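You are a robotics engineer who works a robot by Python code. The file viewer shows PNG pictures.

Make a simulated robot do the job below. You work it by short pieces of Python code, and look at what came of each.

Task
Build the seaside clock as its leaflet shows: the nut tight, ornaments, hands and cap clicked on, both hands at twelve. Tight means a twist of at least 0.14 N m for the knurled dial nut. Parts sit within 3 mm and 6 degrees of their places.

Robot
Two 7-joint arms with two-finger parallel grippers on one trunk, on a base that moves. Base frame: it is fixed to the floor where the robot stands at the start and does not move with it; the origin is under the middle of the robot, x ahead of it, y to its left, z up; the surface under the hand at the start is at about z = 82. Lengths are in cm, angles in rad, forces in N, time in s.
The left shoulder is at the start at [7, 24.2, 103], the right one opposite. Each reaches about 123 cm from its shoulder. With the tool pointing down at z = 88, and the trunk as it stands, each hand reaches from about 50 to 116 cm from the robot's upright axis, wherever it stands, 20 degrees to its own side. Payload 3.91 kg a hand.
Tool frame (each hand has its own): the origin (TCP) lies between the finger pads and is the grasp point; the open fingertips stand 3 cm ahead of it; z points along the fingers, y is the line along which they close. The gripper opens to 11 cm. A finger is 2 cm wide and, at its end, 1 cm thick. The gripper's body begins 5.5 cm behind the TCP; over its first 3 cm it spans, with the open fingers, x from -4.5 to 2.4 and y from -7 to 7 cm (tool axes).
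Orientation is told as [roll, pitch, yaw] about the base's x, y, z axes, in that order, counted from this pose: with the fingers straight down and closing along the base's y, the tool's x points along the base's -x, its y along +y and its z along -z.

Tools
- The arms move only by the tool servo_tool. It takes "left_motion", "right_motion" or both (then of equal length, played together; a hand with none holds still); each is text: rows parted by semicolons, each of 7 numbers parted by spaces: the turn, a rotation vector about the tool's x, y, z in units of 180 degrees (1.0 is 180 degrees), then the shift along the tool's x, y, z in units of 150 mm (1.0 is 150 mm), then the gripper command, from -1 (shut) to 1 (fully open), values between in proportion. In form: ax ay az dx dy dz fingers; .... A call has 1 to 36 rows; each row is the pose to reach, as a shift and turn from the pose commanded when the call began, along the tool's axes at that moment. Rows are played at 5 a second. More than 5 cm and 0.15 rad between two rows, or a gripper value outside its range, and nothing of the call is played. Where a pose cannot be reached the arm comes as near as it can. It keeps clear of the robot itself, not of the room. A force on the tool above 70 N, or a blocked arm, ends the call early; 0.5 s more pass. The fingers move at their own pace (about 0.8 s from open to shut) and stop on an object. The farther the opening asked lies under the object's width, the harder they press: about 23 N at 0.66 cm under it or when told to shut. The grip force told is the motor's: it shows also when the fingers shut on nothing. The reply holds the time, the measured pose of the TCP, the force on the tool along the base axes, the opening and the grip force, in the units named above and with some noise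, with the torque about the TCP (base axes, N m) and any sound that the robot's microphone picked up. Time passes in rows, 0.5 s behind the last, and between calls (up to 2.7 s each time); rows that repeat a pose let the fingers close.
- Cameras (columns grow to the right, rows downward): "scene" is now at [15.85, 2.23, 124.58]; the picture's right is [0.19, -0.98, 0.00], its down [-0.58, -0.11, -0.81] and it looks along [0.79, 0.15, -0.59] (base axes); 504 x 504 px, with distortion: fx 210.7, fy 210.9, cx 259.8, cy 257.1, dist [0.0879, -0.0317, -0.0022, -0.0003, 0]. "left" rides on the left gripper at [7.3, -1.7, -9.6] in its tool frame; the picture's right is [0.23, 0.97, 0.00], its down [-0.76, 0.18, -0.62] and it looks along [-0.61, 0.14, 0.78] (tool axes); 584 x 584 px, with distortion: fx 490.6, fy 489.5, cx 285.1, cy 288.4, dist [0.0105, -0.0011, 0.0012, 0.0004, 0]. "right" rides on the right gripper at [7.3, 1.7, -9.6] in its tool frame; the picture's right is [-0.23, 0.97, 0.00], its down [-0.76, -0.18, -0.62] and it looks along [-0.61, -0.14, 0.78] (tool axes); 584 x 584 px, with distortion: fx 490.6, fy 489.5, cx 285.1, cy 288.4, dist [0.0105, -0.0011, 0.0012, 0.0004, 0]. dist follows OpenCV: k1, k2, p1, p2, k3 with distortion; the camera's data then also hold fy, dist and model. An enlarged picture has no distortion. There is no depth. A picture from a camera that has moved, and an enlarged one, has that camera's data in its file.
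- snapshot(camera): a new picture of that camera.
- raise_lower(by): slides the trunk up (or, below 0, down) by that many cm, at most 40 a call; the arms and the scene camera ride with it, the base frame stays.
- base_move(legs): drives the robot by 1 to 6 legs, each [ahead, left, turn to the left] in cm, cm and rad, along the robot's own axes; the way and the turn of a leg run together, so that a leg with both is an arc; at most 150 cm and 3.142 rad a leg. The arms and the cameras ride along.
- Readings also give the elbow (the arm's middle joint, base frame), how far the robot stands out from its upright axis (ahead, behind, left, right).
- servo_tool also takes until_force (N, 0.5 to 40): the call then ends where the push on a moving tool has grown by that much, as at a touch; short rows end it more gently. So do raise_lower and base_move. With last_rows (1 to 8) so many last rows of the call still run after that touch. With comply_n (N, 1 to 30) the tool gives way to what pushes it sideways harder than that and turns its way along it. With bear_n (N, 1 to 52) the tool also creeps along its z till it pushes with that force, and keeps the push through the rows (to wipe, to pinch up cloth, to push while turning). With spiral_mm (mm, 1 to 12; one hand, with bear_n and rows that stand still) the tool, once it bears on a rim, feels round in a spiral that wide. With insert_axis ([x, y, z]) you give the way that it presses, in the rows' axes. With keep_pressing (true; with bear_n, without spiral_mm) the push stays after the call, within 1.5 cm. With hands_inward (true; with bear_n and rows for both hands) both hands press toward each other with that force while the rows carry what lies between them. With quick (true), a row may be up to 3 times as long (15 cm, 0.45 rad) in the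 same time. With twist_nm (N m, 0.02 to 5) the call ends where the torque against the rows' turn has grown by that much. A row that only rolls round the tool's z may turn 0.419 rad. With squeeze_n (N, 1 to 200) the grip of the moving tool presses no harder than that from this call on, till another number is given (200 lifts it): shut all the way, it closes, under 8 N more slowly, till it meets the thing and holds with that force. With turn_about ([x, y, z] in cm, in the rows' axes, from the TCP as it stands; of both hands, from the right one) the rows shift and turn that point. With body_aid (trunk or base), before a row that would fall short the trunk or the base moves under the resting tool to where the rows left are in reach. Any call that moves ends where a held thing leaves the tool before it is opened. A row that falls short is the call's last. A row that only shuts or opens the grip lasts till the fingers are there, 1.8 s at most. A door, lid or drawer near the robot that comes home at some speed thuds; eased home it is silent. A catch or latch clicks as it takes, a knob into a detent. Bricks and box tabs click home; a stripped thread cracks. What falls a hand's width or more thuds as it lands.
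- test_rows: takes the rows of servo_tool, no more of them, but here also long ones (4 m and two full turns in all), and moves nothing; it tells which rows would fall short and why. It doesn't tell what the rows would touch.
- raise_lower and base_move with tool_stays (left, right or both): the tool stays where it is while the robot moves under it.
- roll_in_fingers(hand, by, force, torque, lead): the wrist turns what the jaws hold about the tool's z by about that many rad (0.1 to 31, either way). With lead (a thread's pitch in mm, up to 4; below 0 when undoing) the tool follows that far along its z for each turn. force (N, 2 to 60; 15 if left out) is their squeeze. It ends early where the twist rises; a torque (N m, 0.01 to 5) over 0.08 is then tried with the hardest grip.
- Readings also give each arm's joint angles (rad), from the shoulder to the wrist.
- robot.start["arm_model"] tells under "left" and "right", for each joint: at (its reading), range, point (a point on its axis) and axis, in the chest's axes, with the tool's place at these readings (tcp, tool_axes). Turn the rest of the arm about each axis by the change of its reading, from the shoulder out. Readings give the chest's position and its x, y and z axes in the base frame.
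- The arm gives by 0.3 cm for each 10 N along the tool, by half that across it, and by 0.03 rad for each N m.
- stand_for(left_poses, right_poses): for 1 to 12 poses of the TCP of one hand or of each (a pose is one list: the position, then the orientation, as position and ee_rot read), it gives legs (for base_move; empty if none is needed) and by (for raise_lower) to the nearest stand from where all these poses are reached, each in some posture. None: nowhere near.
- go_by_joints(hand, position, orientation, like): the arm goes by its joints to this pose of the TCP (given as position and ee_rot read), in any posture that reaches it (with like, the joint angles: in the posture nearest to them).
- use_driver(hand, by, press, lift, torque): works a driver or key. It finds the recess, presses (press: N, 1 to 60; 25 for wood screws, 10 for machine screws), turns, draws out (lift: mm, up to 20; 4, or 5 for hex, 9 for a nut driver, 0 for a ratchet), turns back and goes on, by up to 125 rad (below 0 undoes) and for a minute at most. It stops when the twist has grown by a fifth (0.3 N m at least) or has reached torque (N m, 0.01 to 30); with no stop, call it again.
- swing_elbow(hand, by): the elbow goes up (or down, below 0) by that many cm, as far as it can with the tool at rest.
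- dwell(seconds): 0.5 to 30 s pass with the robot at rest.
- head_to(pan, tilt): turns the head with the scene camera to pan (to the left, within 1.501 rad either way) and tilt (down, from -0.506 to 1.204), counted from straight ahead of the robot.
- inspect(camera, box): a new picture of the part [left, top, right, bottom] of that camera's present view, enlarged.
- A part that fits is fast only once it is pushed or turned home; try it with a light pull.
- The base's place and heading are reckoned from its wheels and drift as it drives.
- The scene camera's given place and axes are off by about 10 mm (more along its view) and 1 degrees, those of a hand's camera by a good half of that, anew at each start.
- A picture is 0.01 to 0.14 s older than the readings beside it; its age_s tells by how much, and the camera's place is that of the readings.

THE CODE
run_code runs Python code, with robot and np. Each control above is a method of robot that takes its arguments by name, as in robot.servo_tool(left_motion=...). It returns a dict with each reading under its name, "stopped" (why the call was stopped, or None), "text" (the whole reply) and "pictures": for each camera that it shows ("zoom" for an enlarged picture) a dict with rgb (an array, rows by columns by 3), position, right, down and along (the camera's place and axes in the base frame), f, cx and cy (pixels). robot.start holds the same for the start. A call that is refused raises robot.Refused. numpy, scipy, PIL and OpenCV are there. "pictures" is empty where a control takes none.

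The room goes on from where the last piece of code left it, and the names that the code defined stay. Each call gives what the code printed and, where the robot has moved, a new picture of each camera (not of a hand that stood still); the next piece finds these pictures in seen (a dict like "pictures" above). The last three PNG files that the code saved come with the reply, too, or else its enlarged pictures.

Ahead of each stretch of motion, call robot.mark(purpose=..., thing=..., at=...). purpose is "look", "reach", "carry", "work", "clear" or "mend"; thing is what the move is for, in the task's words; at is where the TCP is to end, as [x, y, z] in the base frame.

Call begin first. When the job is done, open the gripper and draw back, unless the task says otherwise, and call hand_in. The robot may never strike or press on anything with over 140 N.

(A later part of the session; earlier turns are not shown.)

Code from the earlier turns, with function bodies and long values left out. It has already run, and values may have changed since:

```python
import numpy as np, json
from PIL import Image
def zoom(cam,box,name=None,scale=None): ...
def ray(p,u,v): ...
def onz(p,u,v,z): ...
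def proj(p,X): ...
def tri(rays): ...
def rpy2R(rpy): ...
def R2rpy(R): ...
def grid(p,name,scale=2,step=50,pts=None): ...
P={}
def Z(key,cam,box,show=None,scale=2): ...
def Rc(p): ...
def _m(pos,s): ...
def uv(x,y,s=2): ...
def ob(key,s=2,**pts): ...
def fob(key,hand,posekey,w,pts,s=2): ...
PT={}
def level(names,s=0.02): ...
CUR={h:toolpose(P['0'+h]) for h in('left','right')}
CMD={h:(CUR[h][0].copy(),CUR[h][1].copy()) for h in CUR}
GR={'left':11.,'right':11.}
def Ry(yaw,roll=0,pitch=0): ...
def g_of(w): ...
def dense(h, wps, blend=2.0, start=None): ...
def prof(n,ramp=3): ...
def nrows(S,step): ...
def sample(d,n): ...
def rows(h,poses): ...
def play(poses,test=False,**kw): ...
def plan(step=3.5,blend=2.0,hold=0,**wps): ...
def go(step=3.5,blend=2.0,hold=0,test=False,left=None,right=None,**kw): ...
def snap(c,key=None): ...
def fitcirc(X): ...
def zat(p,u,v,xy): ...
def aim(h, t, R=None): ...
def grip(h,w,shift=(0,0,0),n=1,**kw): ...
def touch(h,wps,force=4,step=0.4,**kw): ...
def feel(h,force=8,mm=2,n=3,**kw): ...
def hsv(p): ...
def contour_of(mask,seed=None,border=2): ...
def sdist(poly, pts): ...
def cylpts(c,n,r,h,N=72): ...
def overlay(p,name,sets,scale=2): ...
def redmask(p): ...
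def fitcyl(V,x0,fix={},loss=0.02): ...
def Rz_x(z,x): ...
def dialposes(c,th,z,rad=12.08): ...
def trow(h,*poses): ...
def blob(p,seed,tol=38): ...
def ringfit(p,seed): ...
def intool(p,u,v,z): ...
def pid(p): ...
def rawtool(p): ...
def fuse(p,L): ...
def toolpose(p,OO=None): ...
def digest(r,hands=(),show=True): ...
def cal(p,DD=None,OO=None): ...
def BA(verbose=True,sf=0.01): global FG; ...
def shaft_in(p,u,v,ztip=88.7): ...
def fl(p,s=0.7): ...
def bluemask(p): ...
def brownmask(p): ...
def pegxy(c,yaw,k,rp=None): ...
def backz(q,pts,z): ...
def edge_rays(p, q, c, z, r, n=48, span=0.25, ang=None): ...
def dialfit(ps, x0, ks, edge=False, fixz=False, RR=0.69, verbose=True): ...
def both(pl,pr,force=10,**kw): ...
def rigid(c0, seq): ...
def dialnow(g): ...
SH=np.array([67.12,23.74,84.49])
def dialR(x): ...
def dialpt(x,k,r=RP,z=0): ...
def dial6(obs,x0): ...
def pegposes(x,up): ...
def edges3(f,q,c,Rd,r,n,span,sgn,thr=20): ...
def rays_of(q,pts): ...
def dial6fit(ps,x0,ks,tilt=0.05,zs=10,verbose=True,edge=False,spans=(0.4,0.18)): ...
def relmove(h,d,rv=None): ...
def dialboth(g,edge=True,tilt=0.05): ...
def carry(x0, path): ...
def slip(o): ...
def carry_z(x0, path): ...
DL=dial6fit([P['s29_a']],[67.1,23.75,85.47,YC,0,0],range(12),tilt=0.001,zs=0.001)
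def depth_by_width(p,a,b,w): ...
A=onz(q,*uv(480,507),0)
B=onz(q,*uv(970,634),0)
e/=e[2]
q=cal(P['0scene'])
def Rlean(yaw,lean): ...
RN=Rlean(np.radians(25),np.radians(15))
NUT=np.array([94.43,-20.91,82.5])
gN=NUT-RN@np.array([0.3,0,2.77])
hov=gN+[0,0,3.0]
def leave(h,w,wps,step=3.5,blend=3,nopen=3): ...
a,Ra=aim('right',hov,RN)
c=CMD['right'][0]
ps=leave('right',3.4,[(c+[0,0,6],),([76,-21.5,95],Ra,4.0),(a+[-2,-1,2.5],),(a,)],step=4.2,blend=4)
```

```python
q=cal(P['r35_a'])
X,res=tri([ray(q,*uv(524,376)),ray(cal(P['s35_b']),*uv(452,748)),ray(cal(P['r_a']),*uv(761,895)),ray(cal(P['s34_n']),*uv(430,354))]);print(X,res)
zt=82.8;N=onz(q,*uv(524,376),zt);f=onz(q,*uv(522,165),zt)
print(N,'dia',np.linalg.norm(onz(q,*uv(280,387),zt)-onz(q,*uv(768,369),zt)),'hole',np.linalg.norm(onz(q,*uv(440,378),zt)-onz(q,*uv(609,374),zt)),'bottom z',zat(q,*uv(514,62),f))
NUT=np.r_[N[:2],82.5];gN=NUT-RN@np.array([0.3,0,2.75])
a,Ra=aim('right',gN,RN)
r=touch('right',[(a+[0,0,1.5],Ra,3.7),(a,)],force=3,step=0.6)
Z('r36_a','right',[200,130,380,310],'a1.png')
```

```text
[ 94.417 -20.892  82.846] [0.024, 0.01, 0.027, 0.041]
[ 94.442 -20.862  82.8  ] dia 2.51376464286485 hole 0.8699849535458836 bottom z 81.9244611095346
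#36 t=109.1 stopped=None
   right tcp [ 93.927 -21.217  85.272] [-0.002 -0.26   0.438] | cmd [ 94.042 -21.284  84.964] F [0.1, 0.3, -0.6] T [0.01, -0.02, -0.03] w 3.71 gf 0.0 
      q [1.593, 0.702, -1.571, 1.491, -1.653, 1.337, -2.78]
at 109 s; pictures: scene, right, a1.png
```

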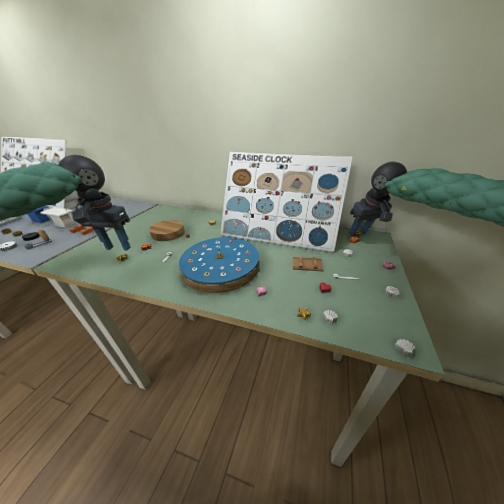

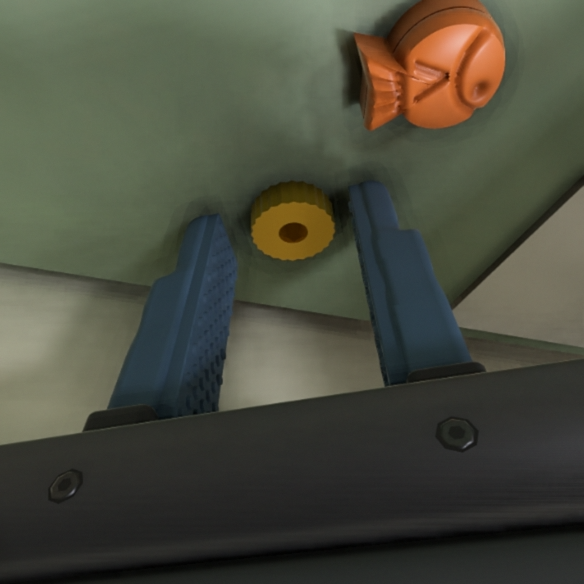

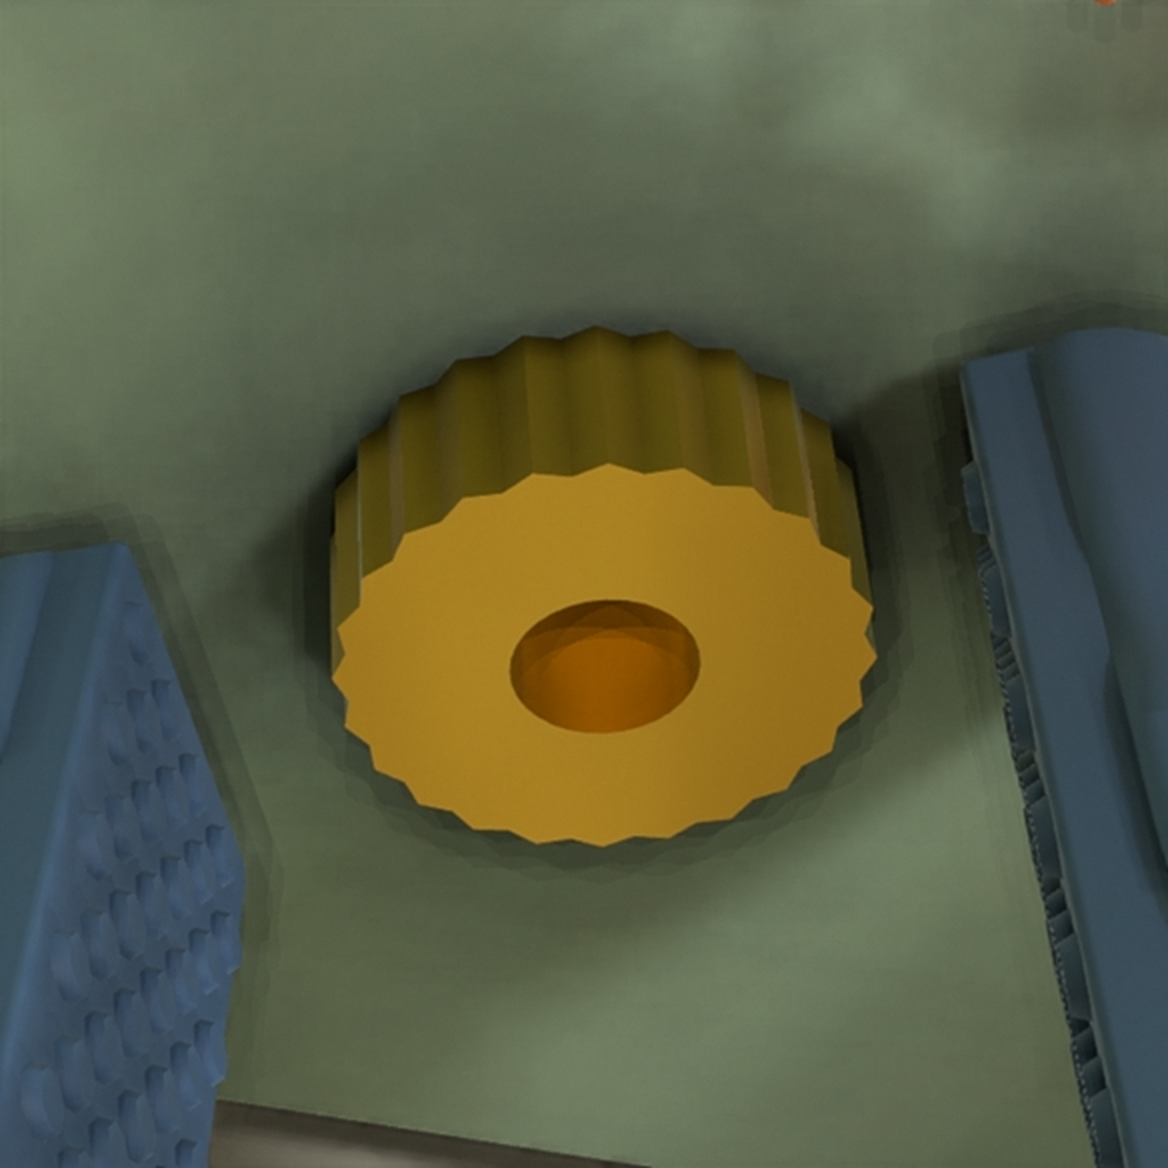

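```python
def flat_by_width(p,c,a,b,w):
    q=cal(p);zs=np.linspace(81,100,381);ws=np.array([np.linalg.norm(onz(q,*uv(*a),z)-onz(q,*uv(*b),z)) for z in zs]);z=float(np.interp(w,ws[::-1],zs[::-1]));return onz(q,*uv(*c),z)
t,R=CUR['right'];N=flat_by_width(P['r36_a'],(605,666),(332,679),(877,656),2.5);e=R.T@(N-t);print(N,e)
r=grip('right',0,R@np.array([0,e[1]*.7,0]),n=5,squeeze_n=200)
if 2.1<r['right_grip_width']<2.7:
    RN2=Rlean(np.radians(-5),np.radians(15));eN=np.array([e[0],0,e[2]])
    tg=np.array([SH[0],SH[1],90.6])-RN2@eN
    robot.mark(purpose='carry',thing='dial nut',at=(tg-[0,0,3.4]).tolist())
    a,Ra=aim('right',tg,RN2);c=CMD['right'][0]
    r=go(right=[(c+[-.8,-.4,5],),([77,-20,96],),(a+[.5,-5,2],Ra),(a,)],step=4,blend=4)
    Z('r38_a','right',[200,130,380,310],'a1.png');Z('s38_a','scene',[200,225,242,267],'a2.png')
    x=dial6fit([P['38right']],DL,range(12),tilt=0.005)
```

```text
[ 94.423 -20.854  82.773] [0.06  0.123 2.57 ]
#37 t=110.5 stopped=None
   right tcp [ 93.852 -21.24   85.371] [-0.005 -0.268  0.439] | cmd [ 94.005 -21.206  84.964] F [0.0, 0.5, 2.1] T [0.02, 0.03, -0.01] w 2.27 gf 22.9 
      q [1.592, 0.705, -1.571, 1.496, -1.658, 1.33, -2.777]
#38 t=115.0 stopped=None
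   right tcp [66.644 23.948 92.735] [ 0.003 -0.255 -0.089] | cmd [66.668 23.827 92.691] F [-0.1, 0.3, 0.1] T [0.0, 0.01, 0.01] w 2.27 gf 22.3 
      q [1.737, 0.108, -1.56, 1.744, -1.665, 1.602, -1.419]
dial [67.158 23.826 85.472] yaw -5.19 tilt [-0.002 -0.001] med 0.0084 [(0, 45), (2, 47), (3, 48), (4, 28), (9, 48), (10, 48), (11, 46)]
at 115 s; pictures: scene, right, a1.png, a2.png
```

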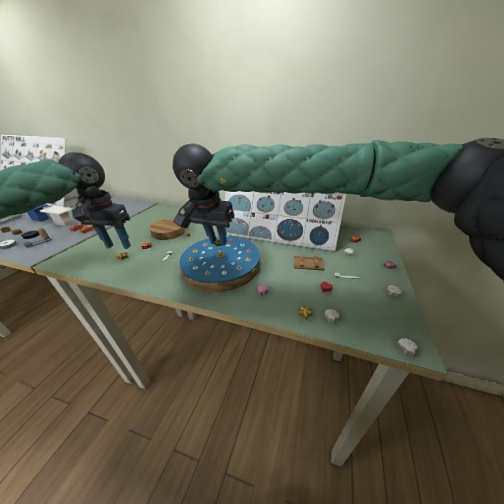

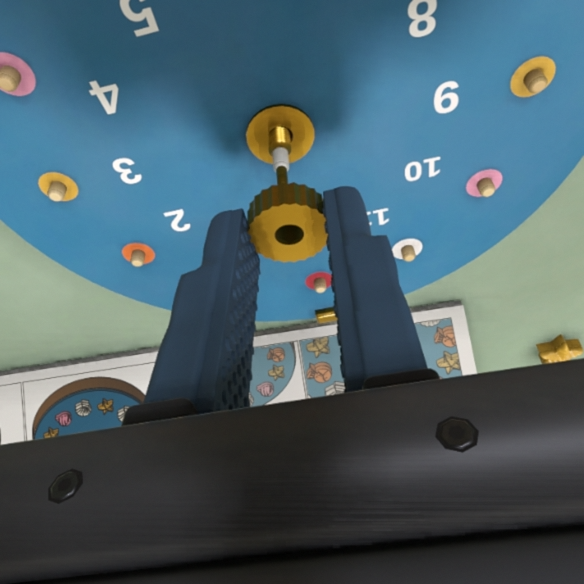

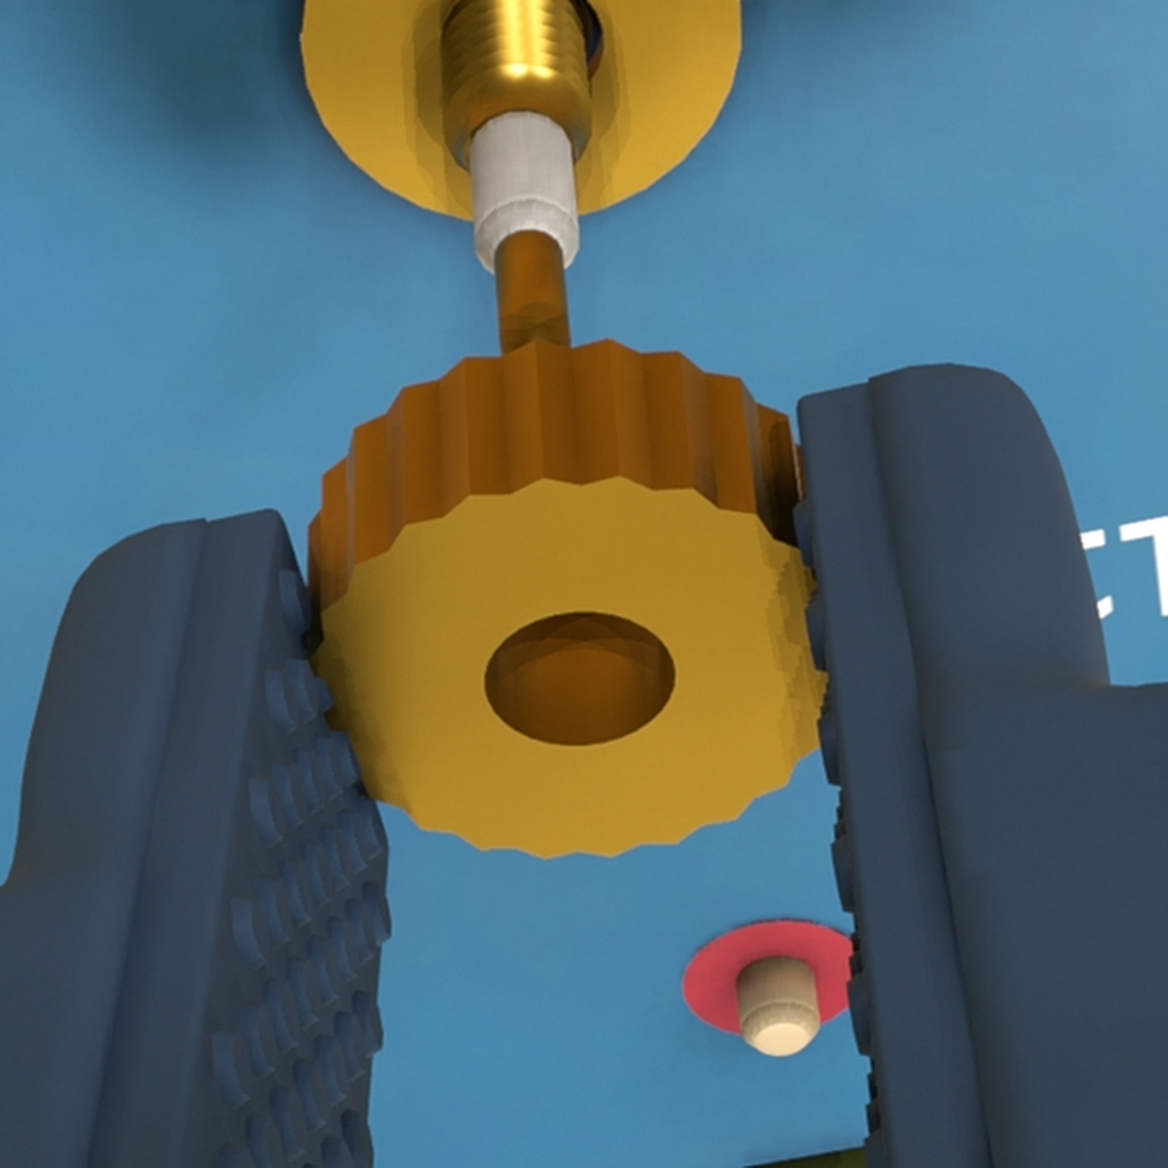

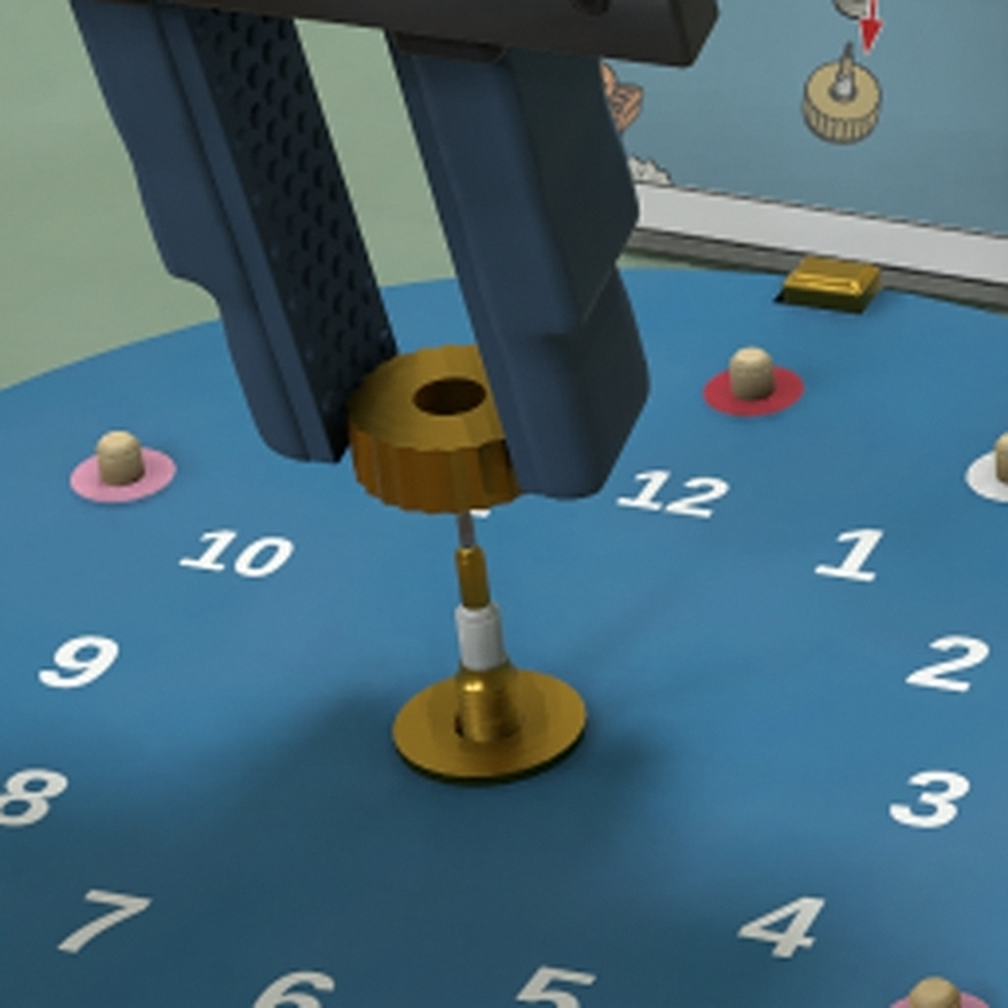

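```python
t,R=CUR['right'];eN=intool(P['r38_a'],*uv(580,678),2.57);N=t+R@eN;sh=x[:3]+[0.0,-0.045,0];print(eN,N,sh)
c,Rm=CMD['right'];d=np.r_[(sh-N)[:2]*0.8,0];dz=(N[2]-0.9)-(x[2]+1.2)
r=touch('right',[(c+d+[0,0,-0.5],),(c+d+[0,0,-dz],)],force=2.5,step=0.55)
Z('r39_a','right',[200,130,380,310],'a1.png');Z('s39_a','scene',[200,225,242,267],'a2.png')
x=dial6fit([P['39right']],DL,range(12),tilt=0.005)
t,R=CUR['right'];print('shaft - nut',x[:3]+[0.0,-0.045,0]-(t+R@eN))
```

```text
[ 0.023 -0.003  2.57 ] [67.269 23.898 90.243] [67.158 23.781 85.472]
#39 t=116.9 stopped=None
   right tcp [66.461 23.868 90.051] [ 0.003 -0.255 -0.089] | cmd [66.58  23.733 90.02 ] F [0.1, 0.7, -0.3] T [0.0, -0.03, 0.01] w 2.27 gf 23.1 
      q [1.712, 0.108, -1.585, 1.754, -1.695, 1.581, -1.407]
dial [67.14  23.83  85.508] yaw -5.19 tilt [-0.001 -0.001] med 0.0092 [(0, 35), (2, 43), (3, 46), (9, 30), (10, 45), (11, 43)]
shaft - nut [ 0.055 -0.031 -2.051]
at 117 s; pictures: scene, right, a1.png, a2.png
```

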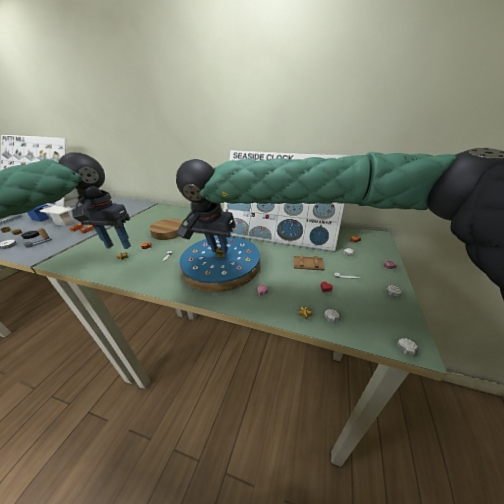

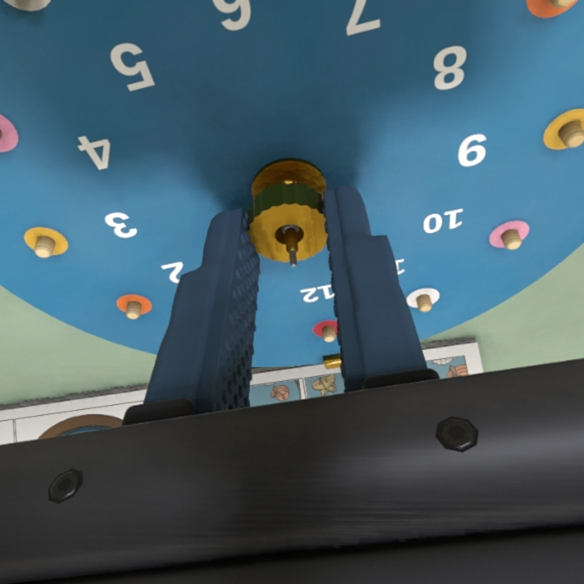

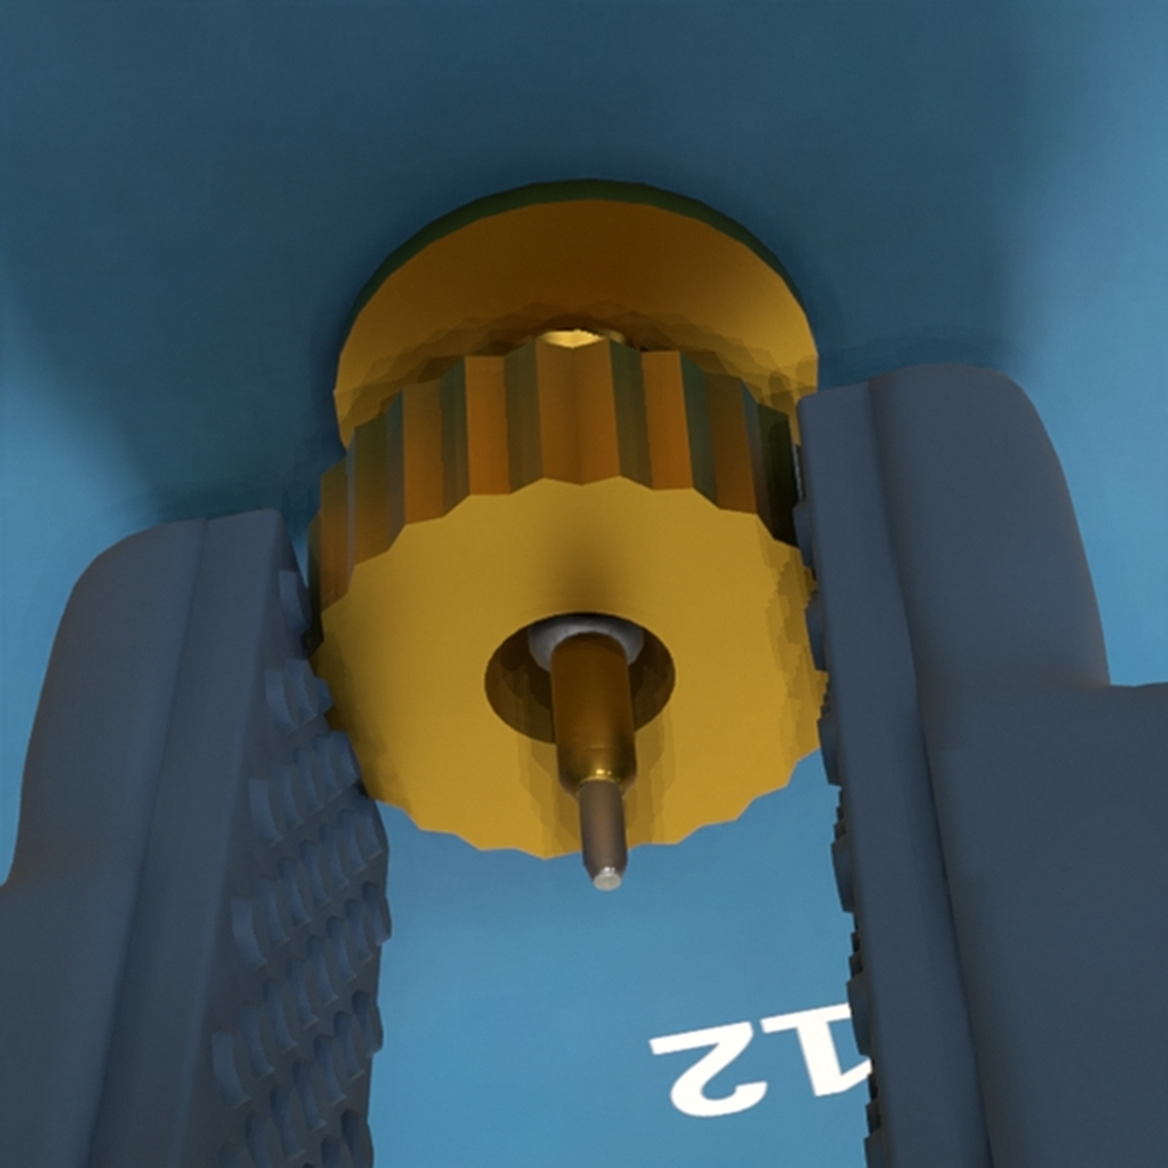

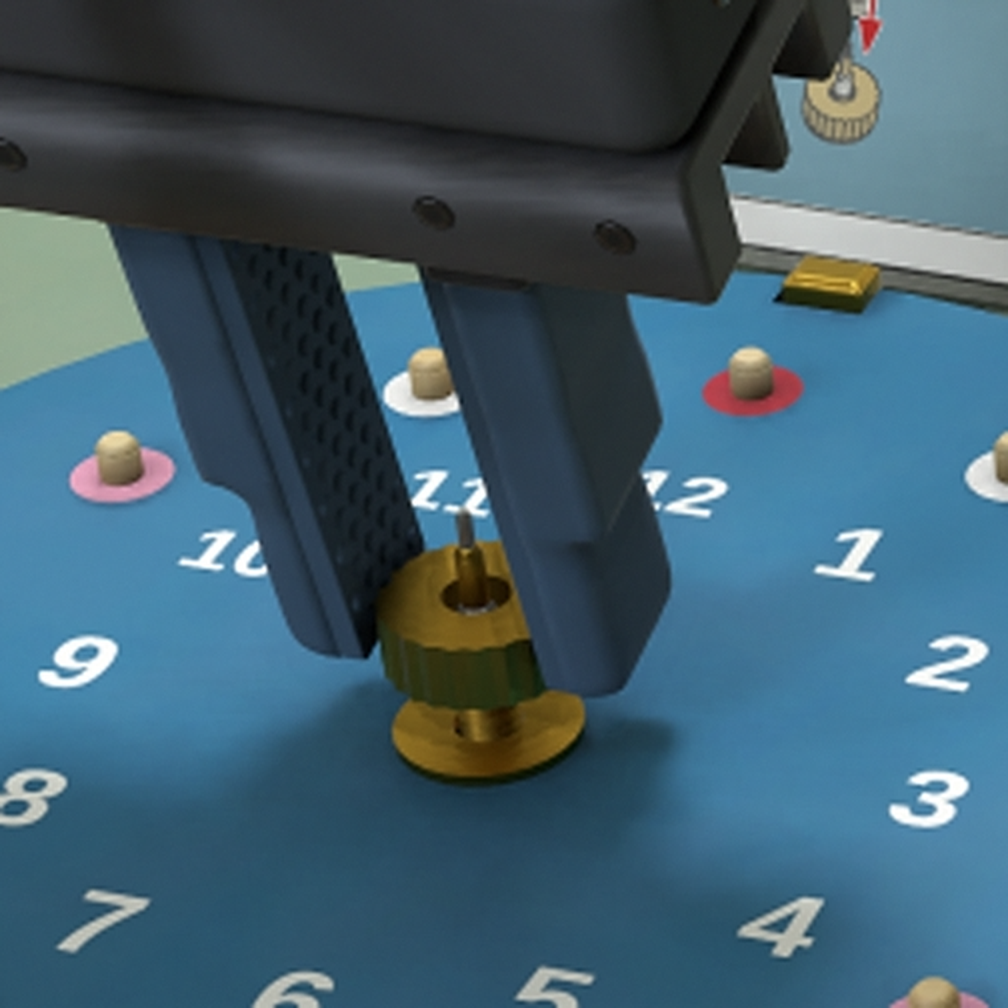

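```python
c,Rm=CMD['right']
r=touch('right',[(c+[0.03,0.0,-1.0],)],force=2.5,step=0.13)
Z('r40_a','right',[200,130,380,310],'a1.png');Z('s40_a','scene',[205,238,235,268],'a2.png')
x=dial6fit([P['40right']],DL,range(12),tilt=0.005)
t,R=CUR['right'];print('shaft - nut',x[:3]+[0.0,-0.045,0]-(t+R@eN))
```

```text
#40 t=119.2 stopped=stopped in row 9 (right hand): the force on the tool changed by as much as was asked; the 
   right tcp [66.446 23.838 89.285] [ 0.004 -0.254 -0.088] | cmd [66.61  23.733 89.02 ] F [-1.0, 1.2, -1.6] T [0.03, 0.05, 0.01] w 2.27 gf 22.8 
      q [1.705, 0.11, -1.59, 1.756, -1.7, 1.574, -1.405]
dial [67.047 23.86  85.469] yaw -5.1 tilt [ 0.001 -0.003] med 0.0088 [(0, 29), (2, 43), (3, 45), (9, 24), (10, 44), (11, 42)]
shaft - nut [-0.021  0.025 -1.323]
at 119 s; pictures: scene, right, a1.png, a2.png
```

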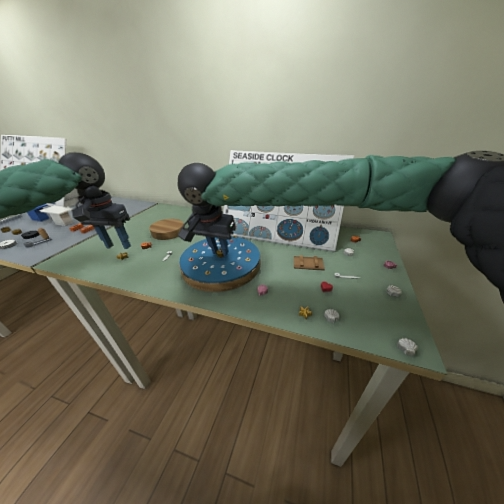

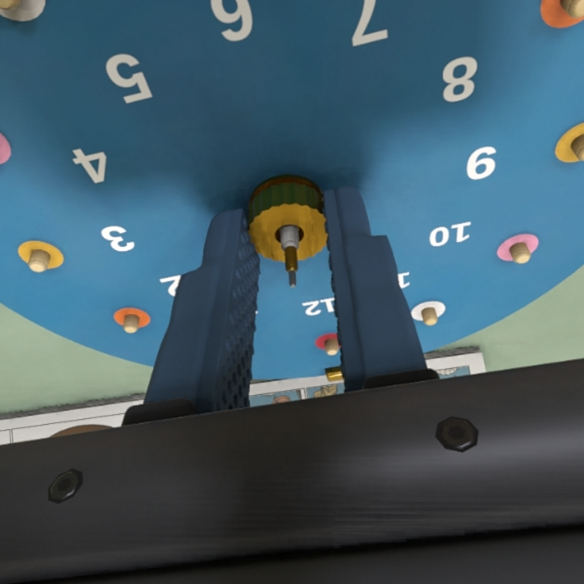

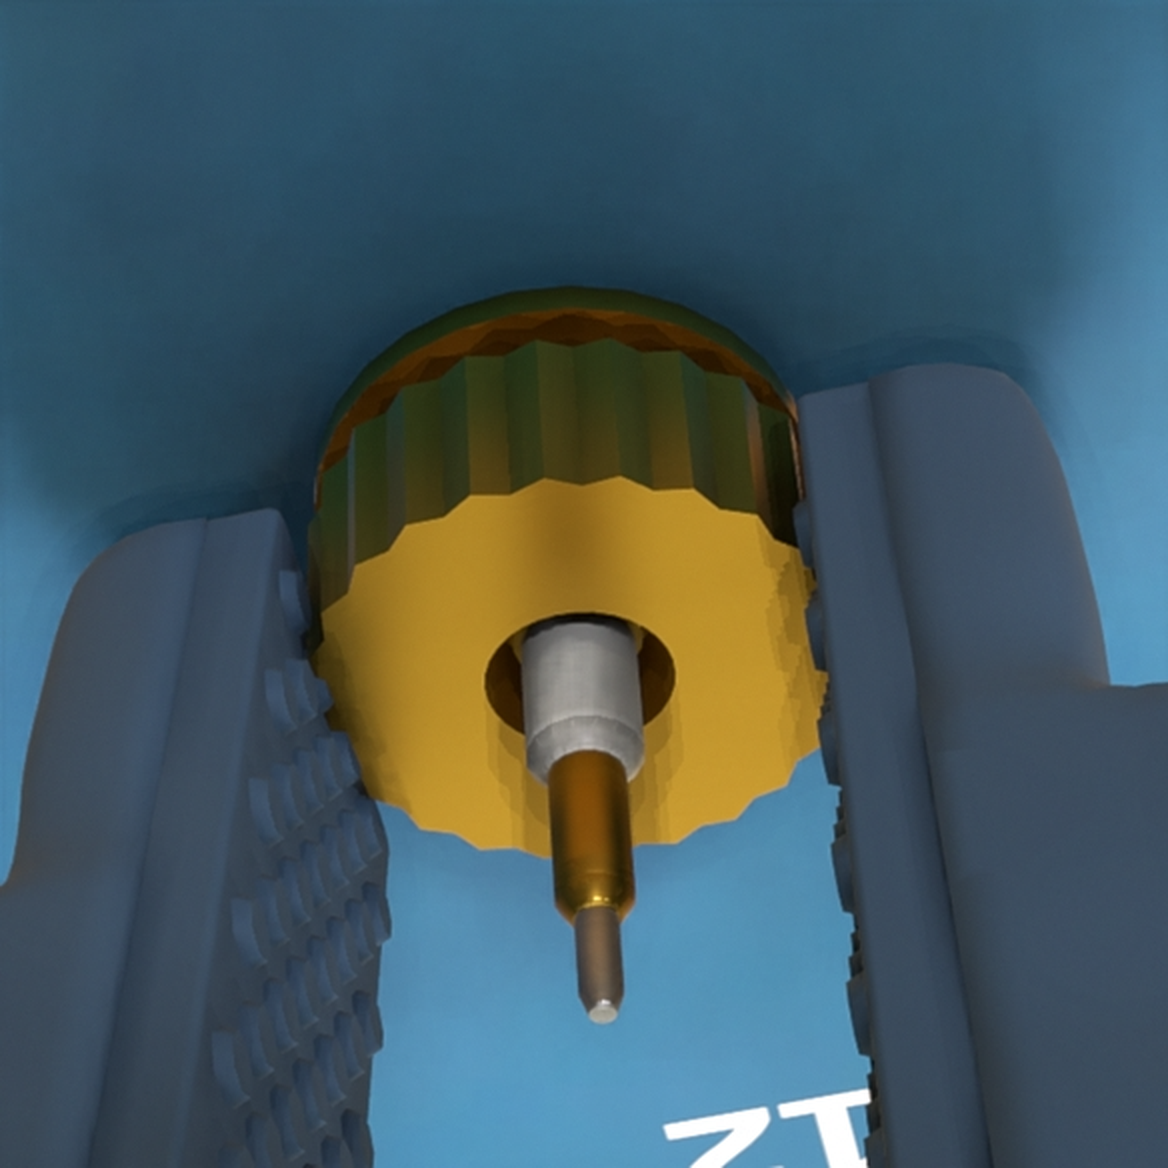

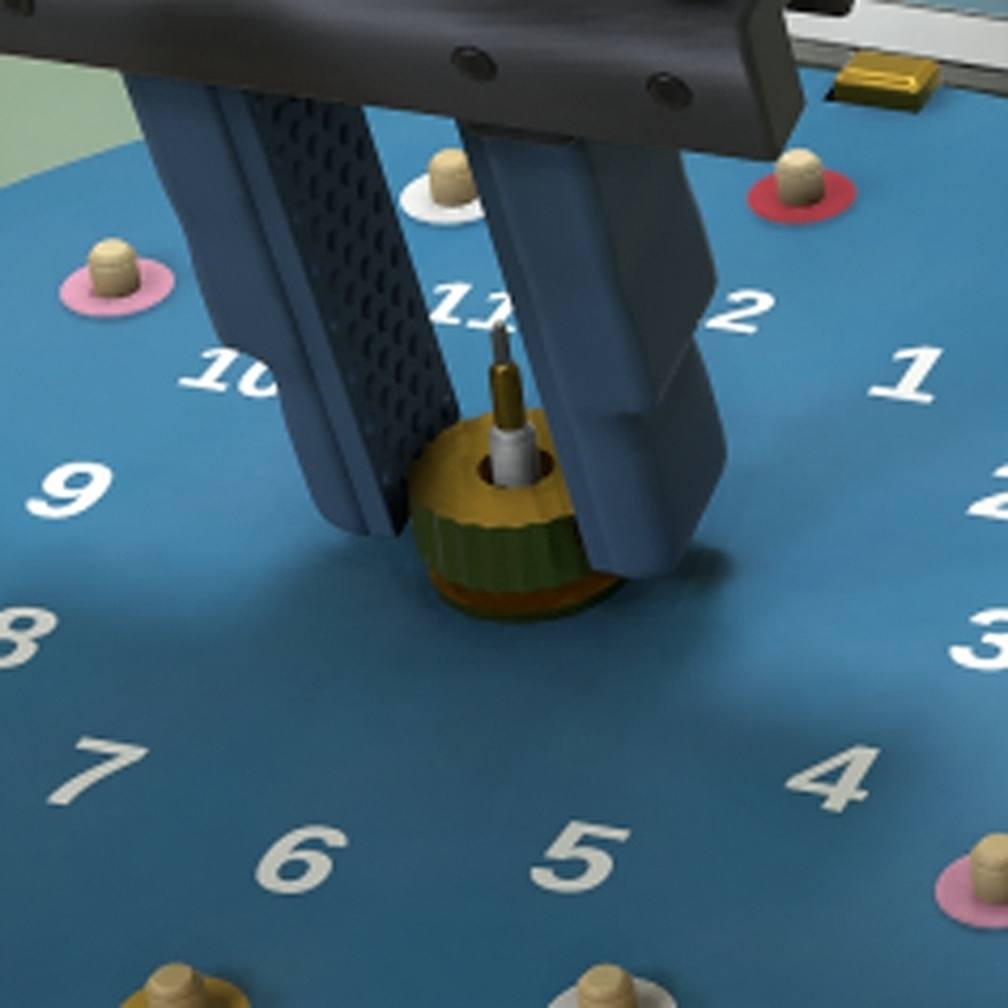

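```python
t,R=CUR['right'];N=t+R@eN
tg=np.r_[N[:2]+[-0.01,0.01],x[2]+3.55];a,Ra=aim('right',tg,Ry(np.radians(10)))
robot.mark(purpose='work',thing='dial nut',at=tg.tolist())
ps=leave('right',3.4,[(a,Ra,3.4)],step=1.8,nopen=2)
r=play(dict(right=ps))
Z('r41_a','right',[200,130,380,310],'a1.png');Z('s41_a','scene',[205,238,235,268],'a2.png')
x=dial6fit([P['41right']],DL,range(12),tilt=0.005)
t,R=CUR['right'];print('dial centre in tool',R.T@(x[:3]-t),R2rpy(R));print(r['text'][-420:])
```

```text
#41 t=121.8 stopped=None
   right tcp [67.118 23.725 89.092] [-0.006 -0.004  0.169] | cmd [67.176 23.665 88.987] F [0.1, 0.2, 0.1] T [0.0, -0.01, 0.0] w 3.44 gf 0.1 
      q [1.648, 0.108, -1.534, 1.649, -1.504, 1.609, -1.766]
dial [67.083 23.743 85.571] yaw -5.21 tilt [-0.001 -0.003] med 0.0048 [(0, 36), (2, 48), (3, 30), (4, 26), (8, 21), (9, 32), (10, 48)]
dial centre in tool [0.045 0.044 3.521] [-0.006 -0.004  0.169]
108, -1.534, 1.649, -1.504, 1.609, -1.766]
right_elbow: [60.86, -26.37, 106.44]
right joints allow a turn about the tool's z of: [5.236, -1.222]
trunk travel left (down, up): [-46.8, 47.2]
robot x, y, heading: [-0.12, 0.03, 0.002]
stands out: [72.5, 27.0, 85.7, 32.8]
chest position: [0.97, 0.53, 102.31]
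chest axes: [[1.0, -0.0001, -0.0089], [0.0, 1.0, -0.0052], [0.0089, 0.0052, 0.9999]]
head pan, tilt: [0.188, 0.623]
at 122 s; pictures: scene, right, a1.png, a2.png
```

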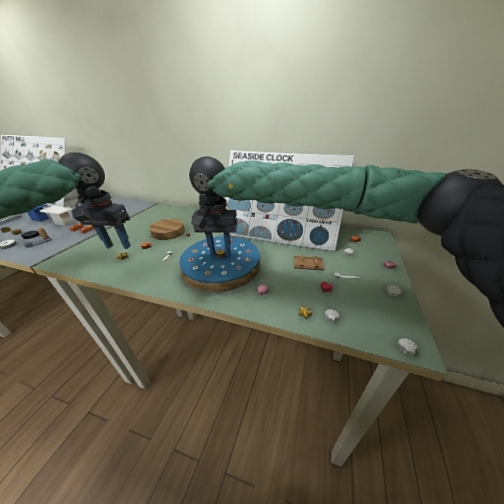

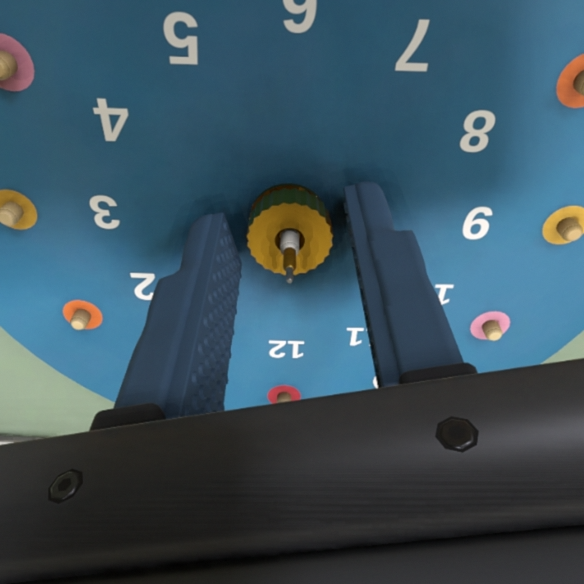

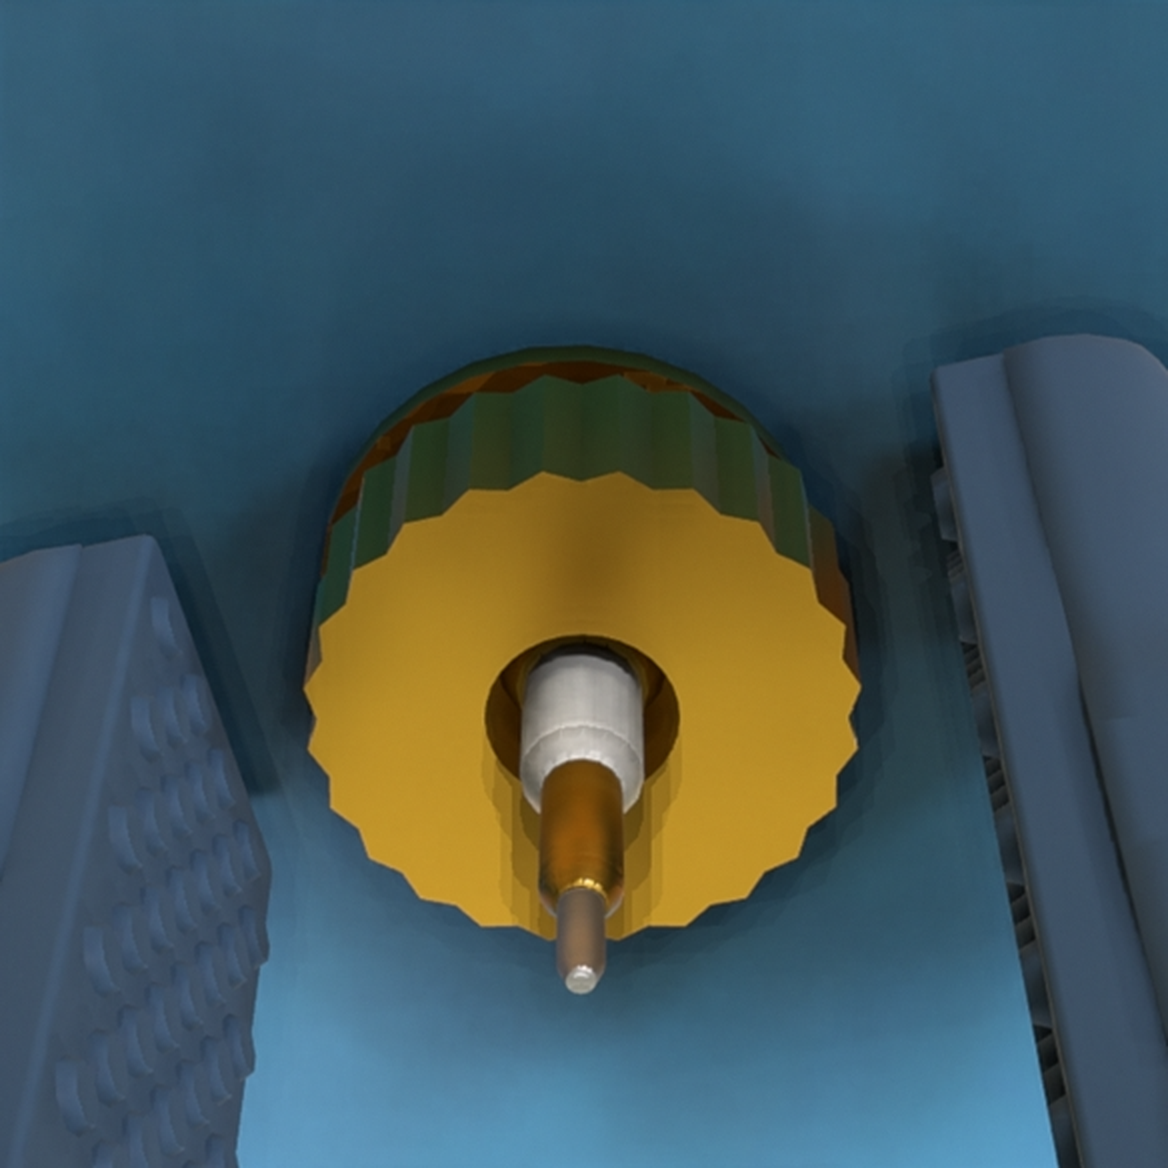

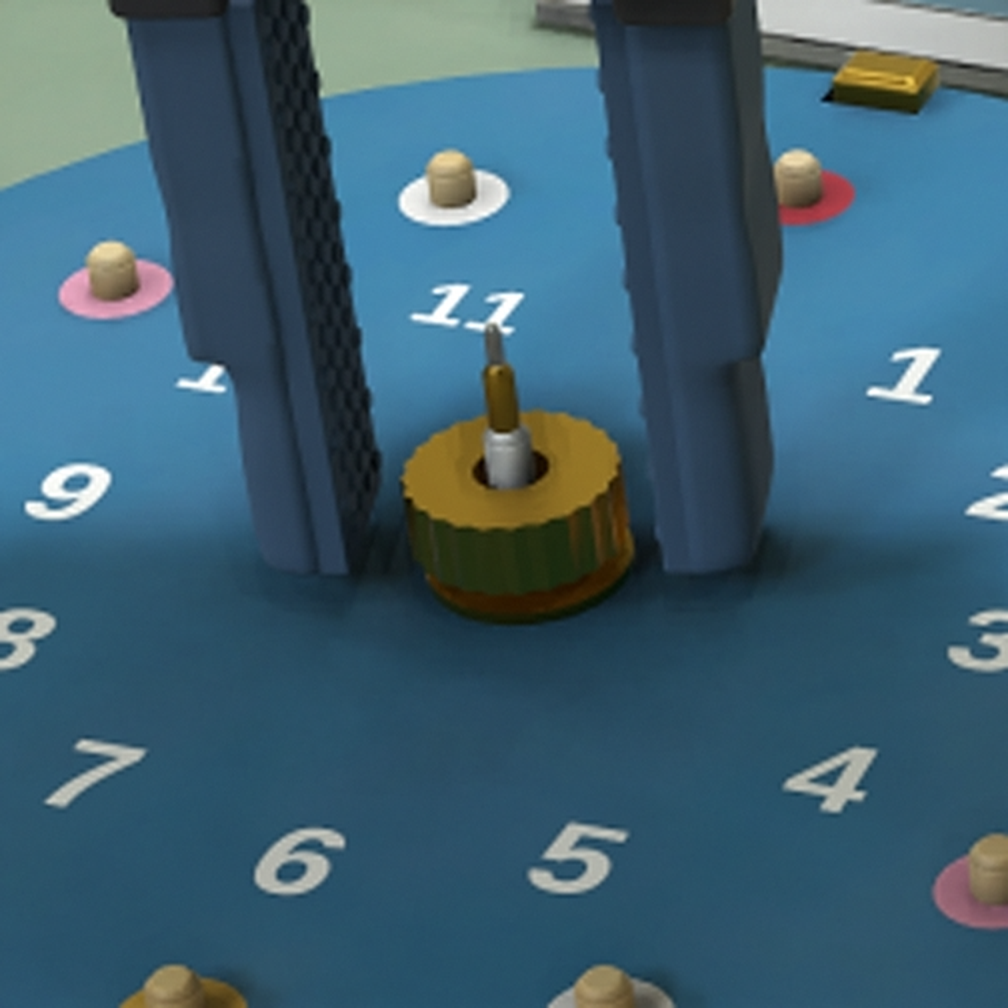

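```python
Z('s41_n','scene',[212,246,228,262])
r=robot.roll_in_fingers(hand='right',by=7,force=15,torque=0.2,lead=1.0)
digest(r,['right']);print(r['text'])
Z('r42_a','right',[200,130,380,310],'a1.png');Z('s42_a','scene',[205,238,235,268],'a2.png')
x=dial6fit([P['42right']],DL,range(12),tilt=0.005)
t,R=CUR['right'];print('dial centre in tool',R.T@(x[:3]-t),R2rpy(R))
```

```text
#42 t=141.2 stopped=None
    fingers rolled: 6.999
    strokes: 3
   right tcp [67.065 23.944 88.799] [0.003 0.01  2.593] | cmd [67.176 23.665 88.987] F [0.2, 0.2, 0.1] T [-0.01, -0.02, -0.01] w 3.78 gf 0.0 
      q [1.808, 0.096, -1.714, 1.648, -1.36, 1.438, 2.072]
time_s: 141.2
left_position: [65.8, 56.18, 88.55]
left_ee_rot: [-0.003, 0.001, 0.099]
left_ft_force: [-0.7, -0.5, 0.7]
left_mean force: [0.05, 0.02, 0.05]
left_ft_torque: [-0.02, 0.01, -0.03]
left_grip_width: 4.43
left_gripper_force: 0.0
left_joint angles: [1.513, 1.398, -1.386, 1.911, 1.599, -1.689, 0.614]
left_elbow: [19.64, 77.13, 101.94]
right_position: [66.99, 23.81, 88.7]
right_ee_rot: [0.004, 0.011, 2.593]
right_ft_force: [0.2, 0.2, 0.1]
right_mean force: [0.25, -0.32, 0.15]
right_ft_torque: [-0.01, -0.02, -0.01]
right_grip_width: 3.78
right_gripper_force: 0.0
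right_joint angles: [1.808, 0.096, -1.714, 1.648, -1.36, 1.438, 2.072]
right_elbow: [59.61, -25.8, 114.26]
trunk travel left (down, up): [-46.7, 47.3]
robot x, y, heading: [-0.12, 0.03, 0.002]
stands out: [74.8, 27.0, 85.7, 32.5]
chest position: [0.89, 0.54, 102.13]
chest axes: [[1.0, -0.0001, -0.0088], [0.0, 1.0, -0.0052], [0.0088, 0.0052, 0.9999]]
head pan, tilt: [0.188, 0.623]
fingers rolled: 6.999
strokes: 3
dial [67.048 23.871 85.467] yaw -5.67 tilt [0.003 0.001] med 0.0059 [(3, 21), (4, 22), (5, 48), (7, 18), (8, 22), (9, 42), (10, 48), (11, 19)]
dial centre in tool [-0.01   0.059  3.332] [0.003 0.01  2.593]
at 141 s; pictures: scene, right, a1.png, a2.png
```

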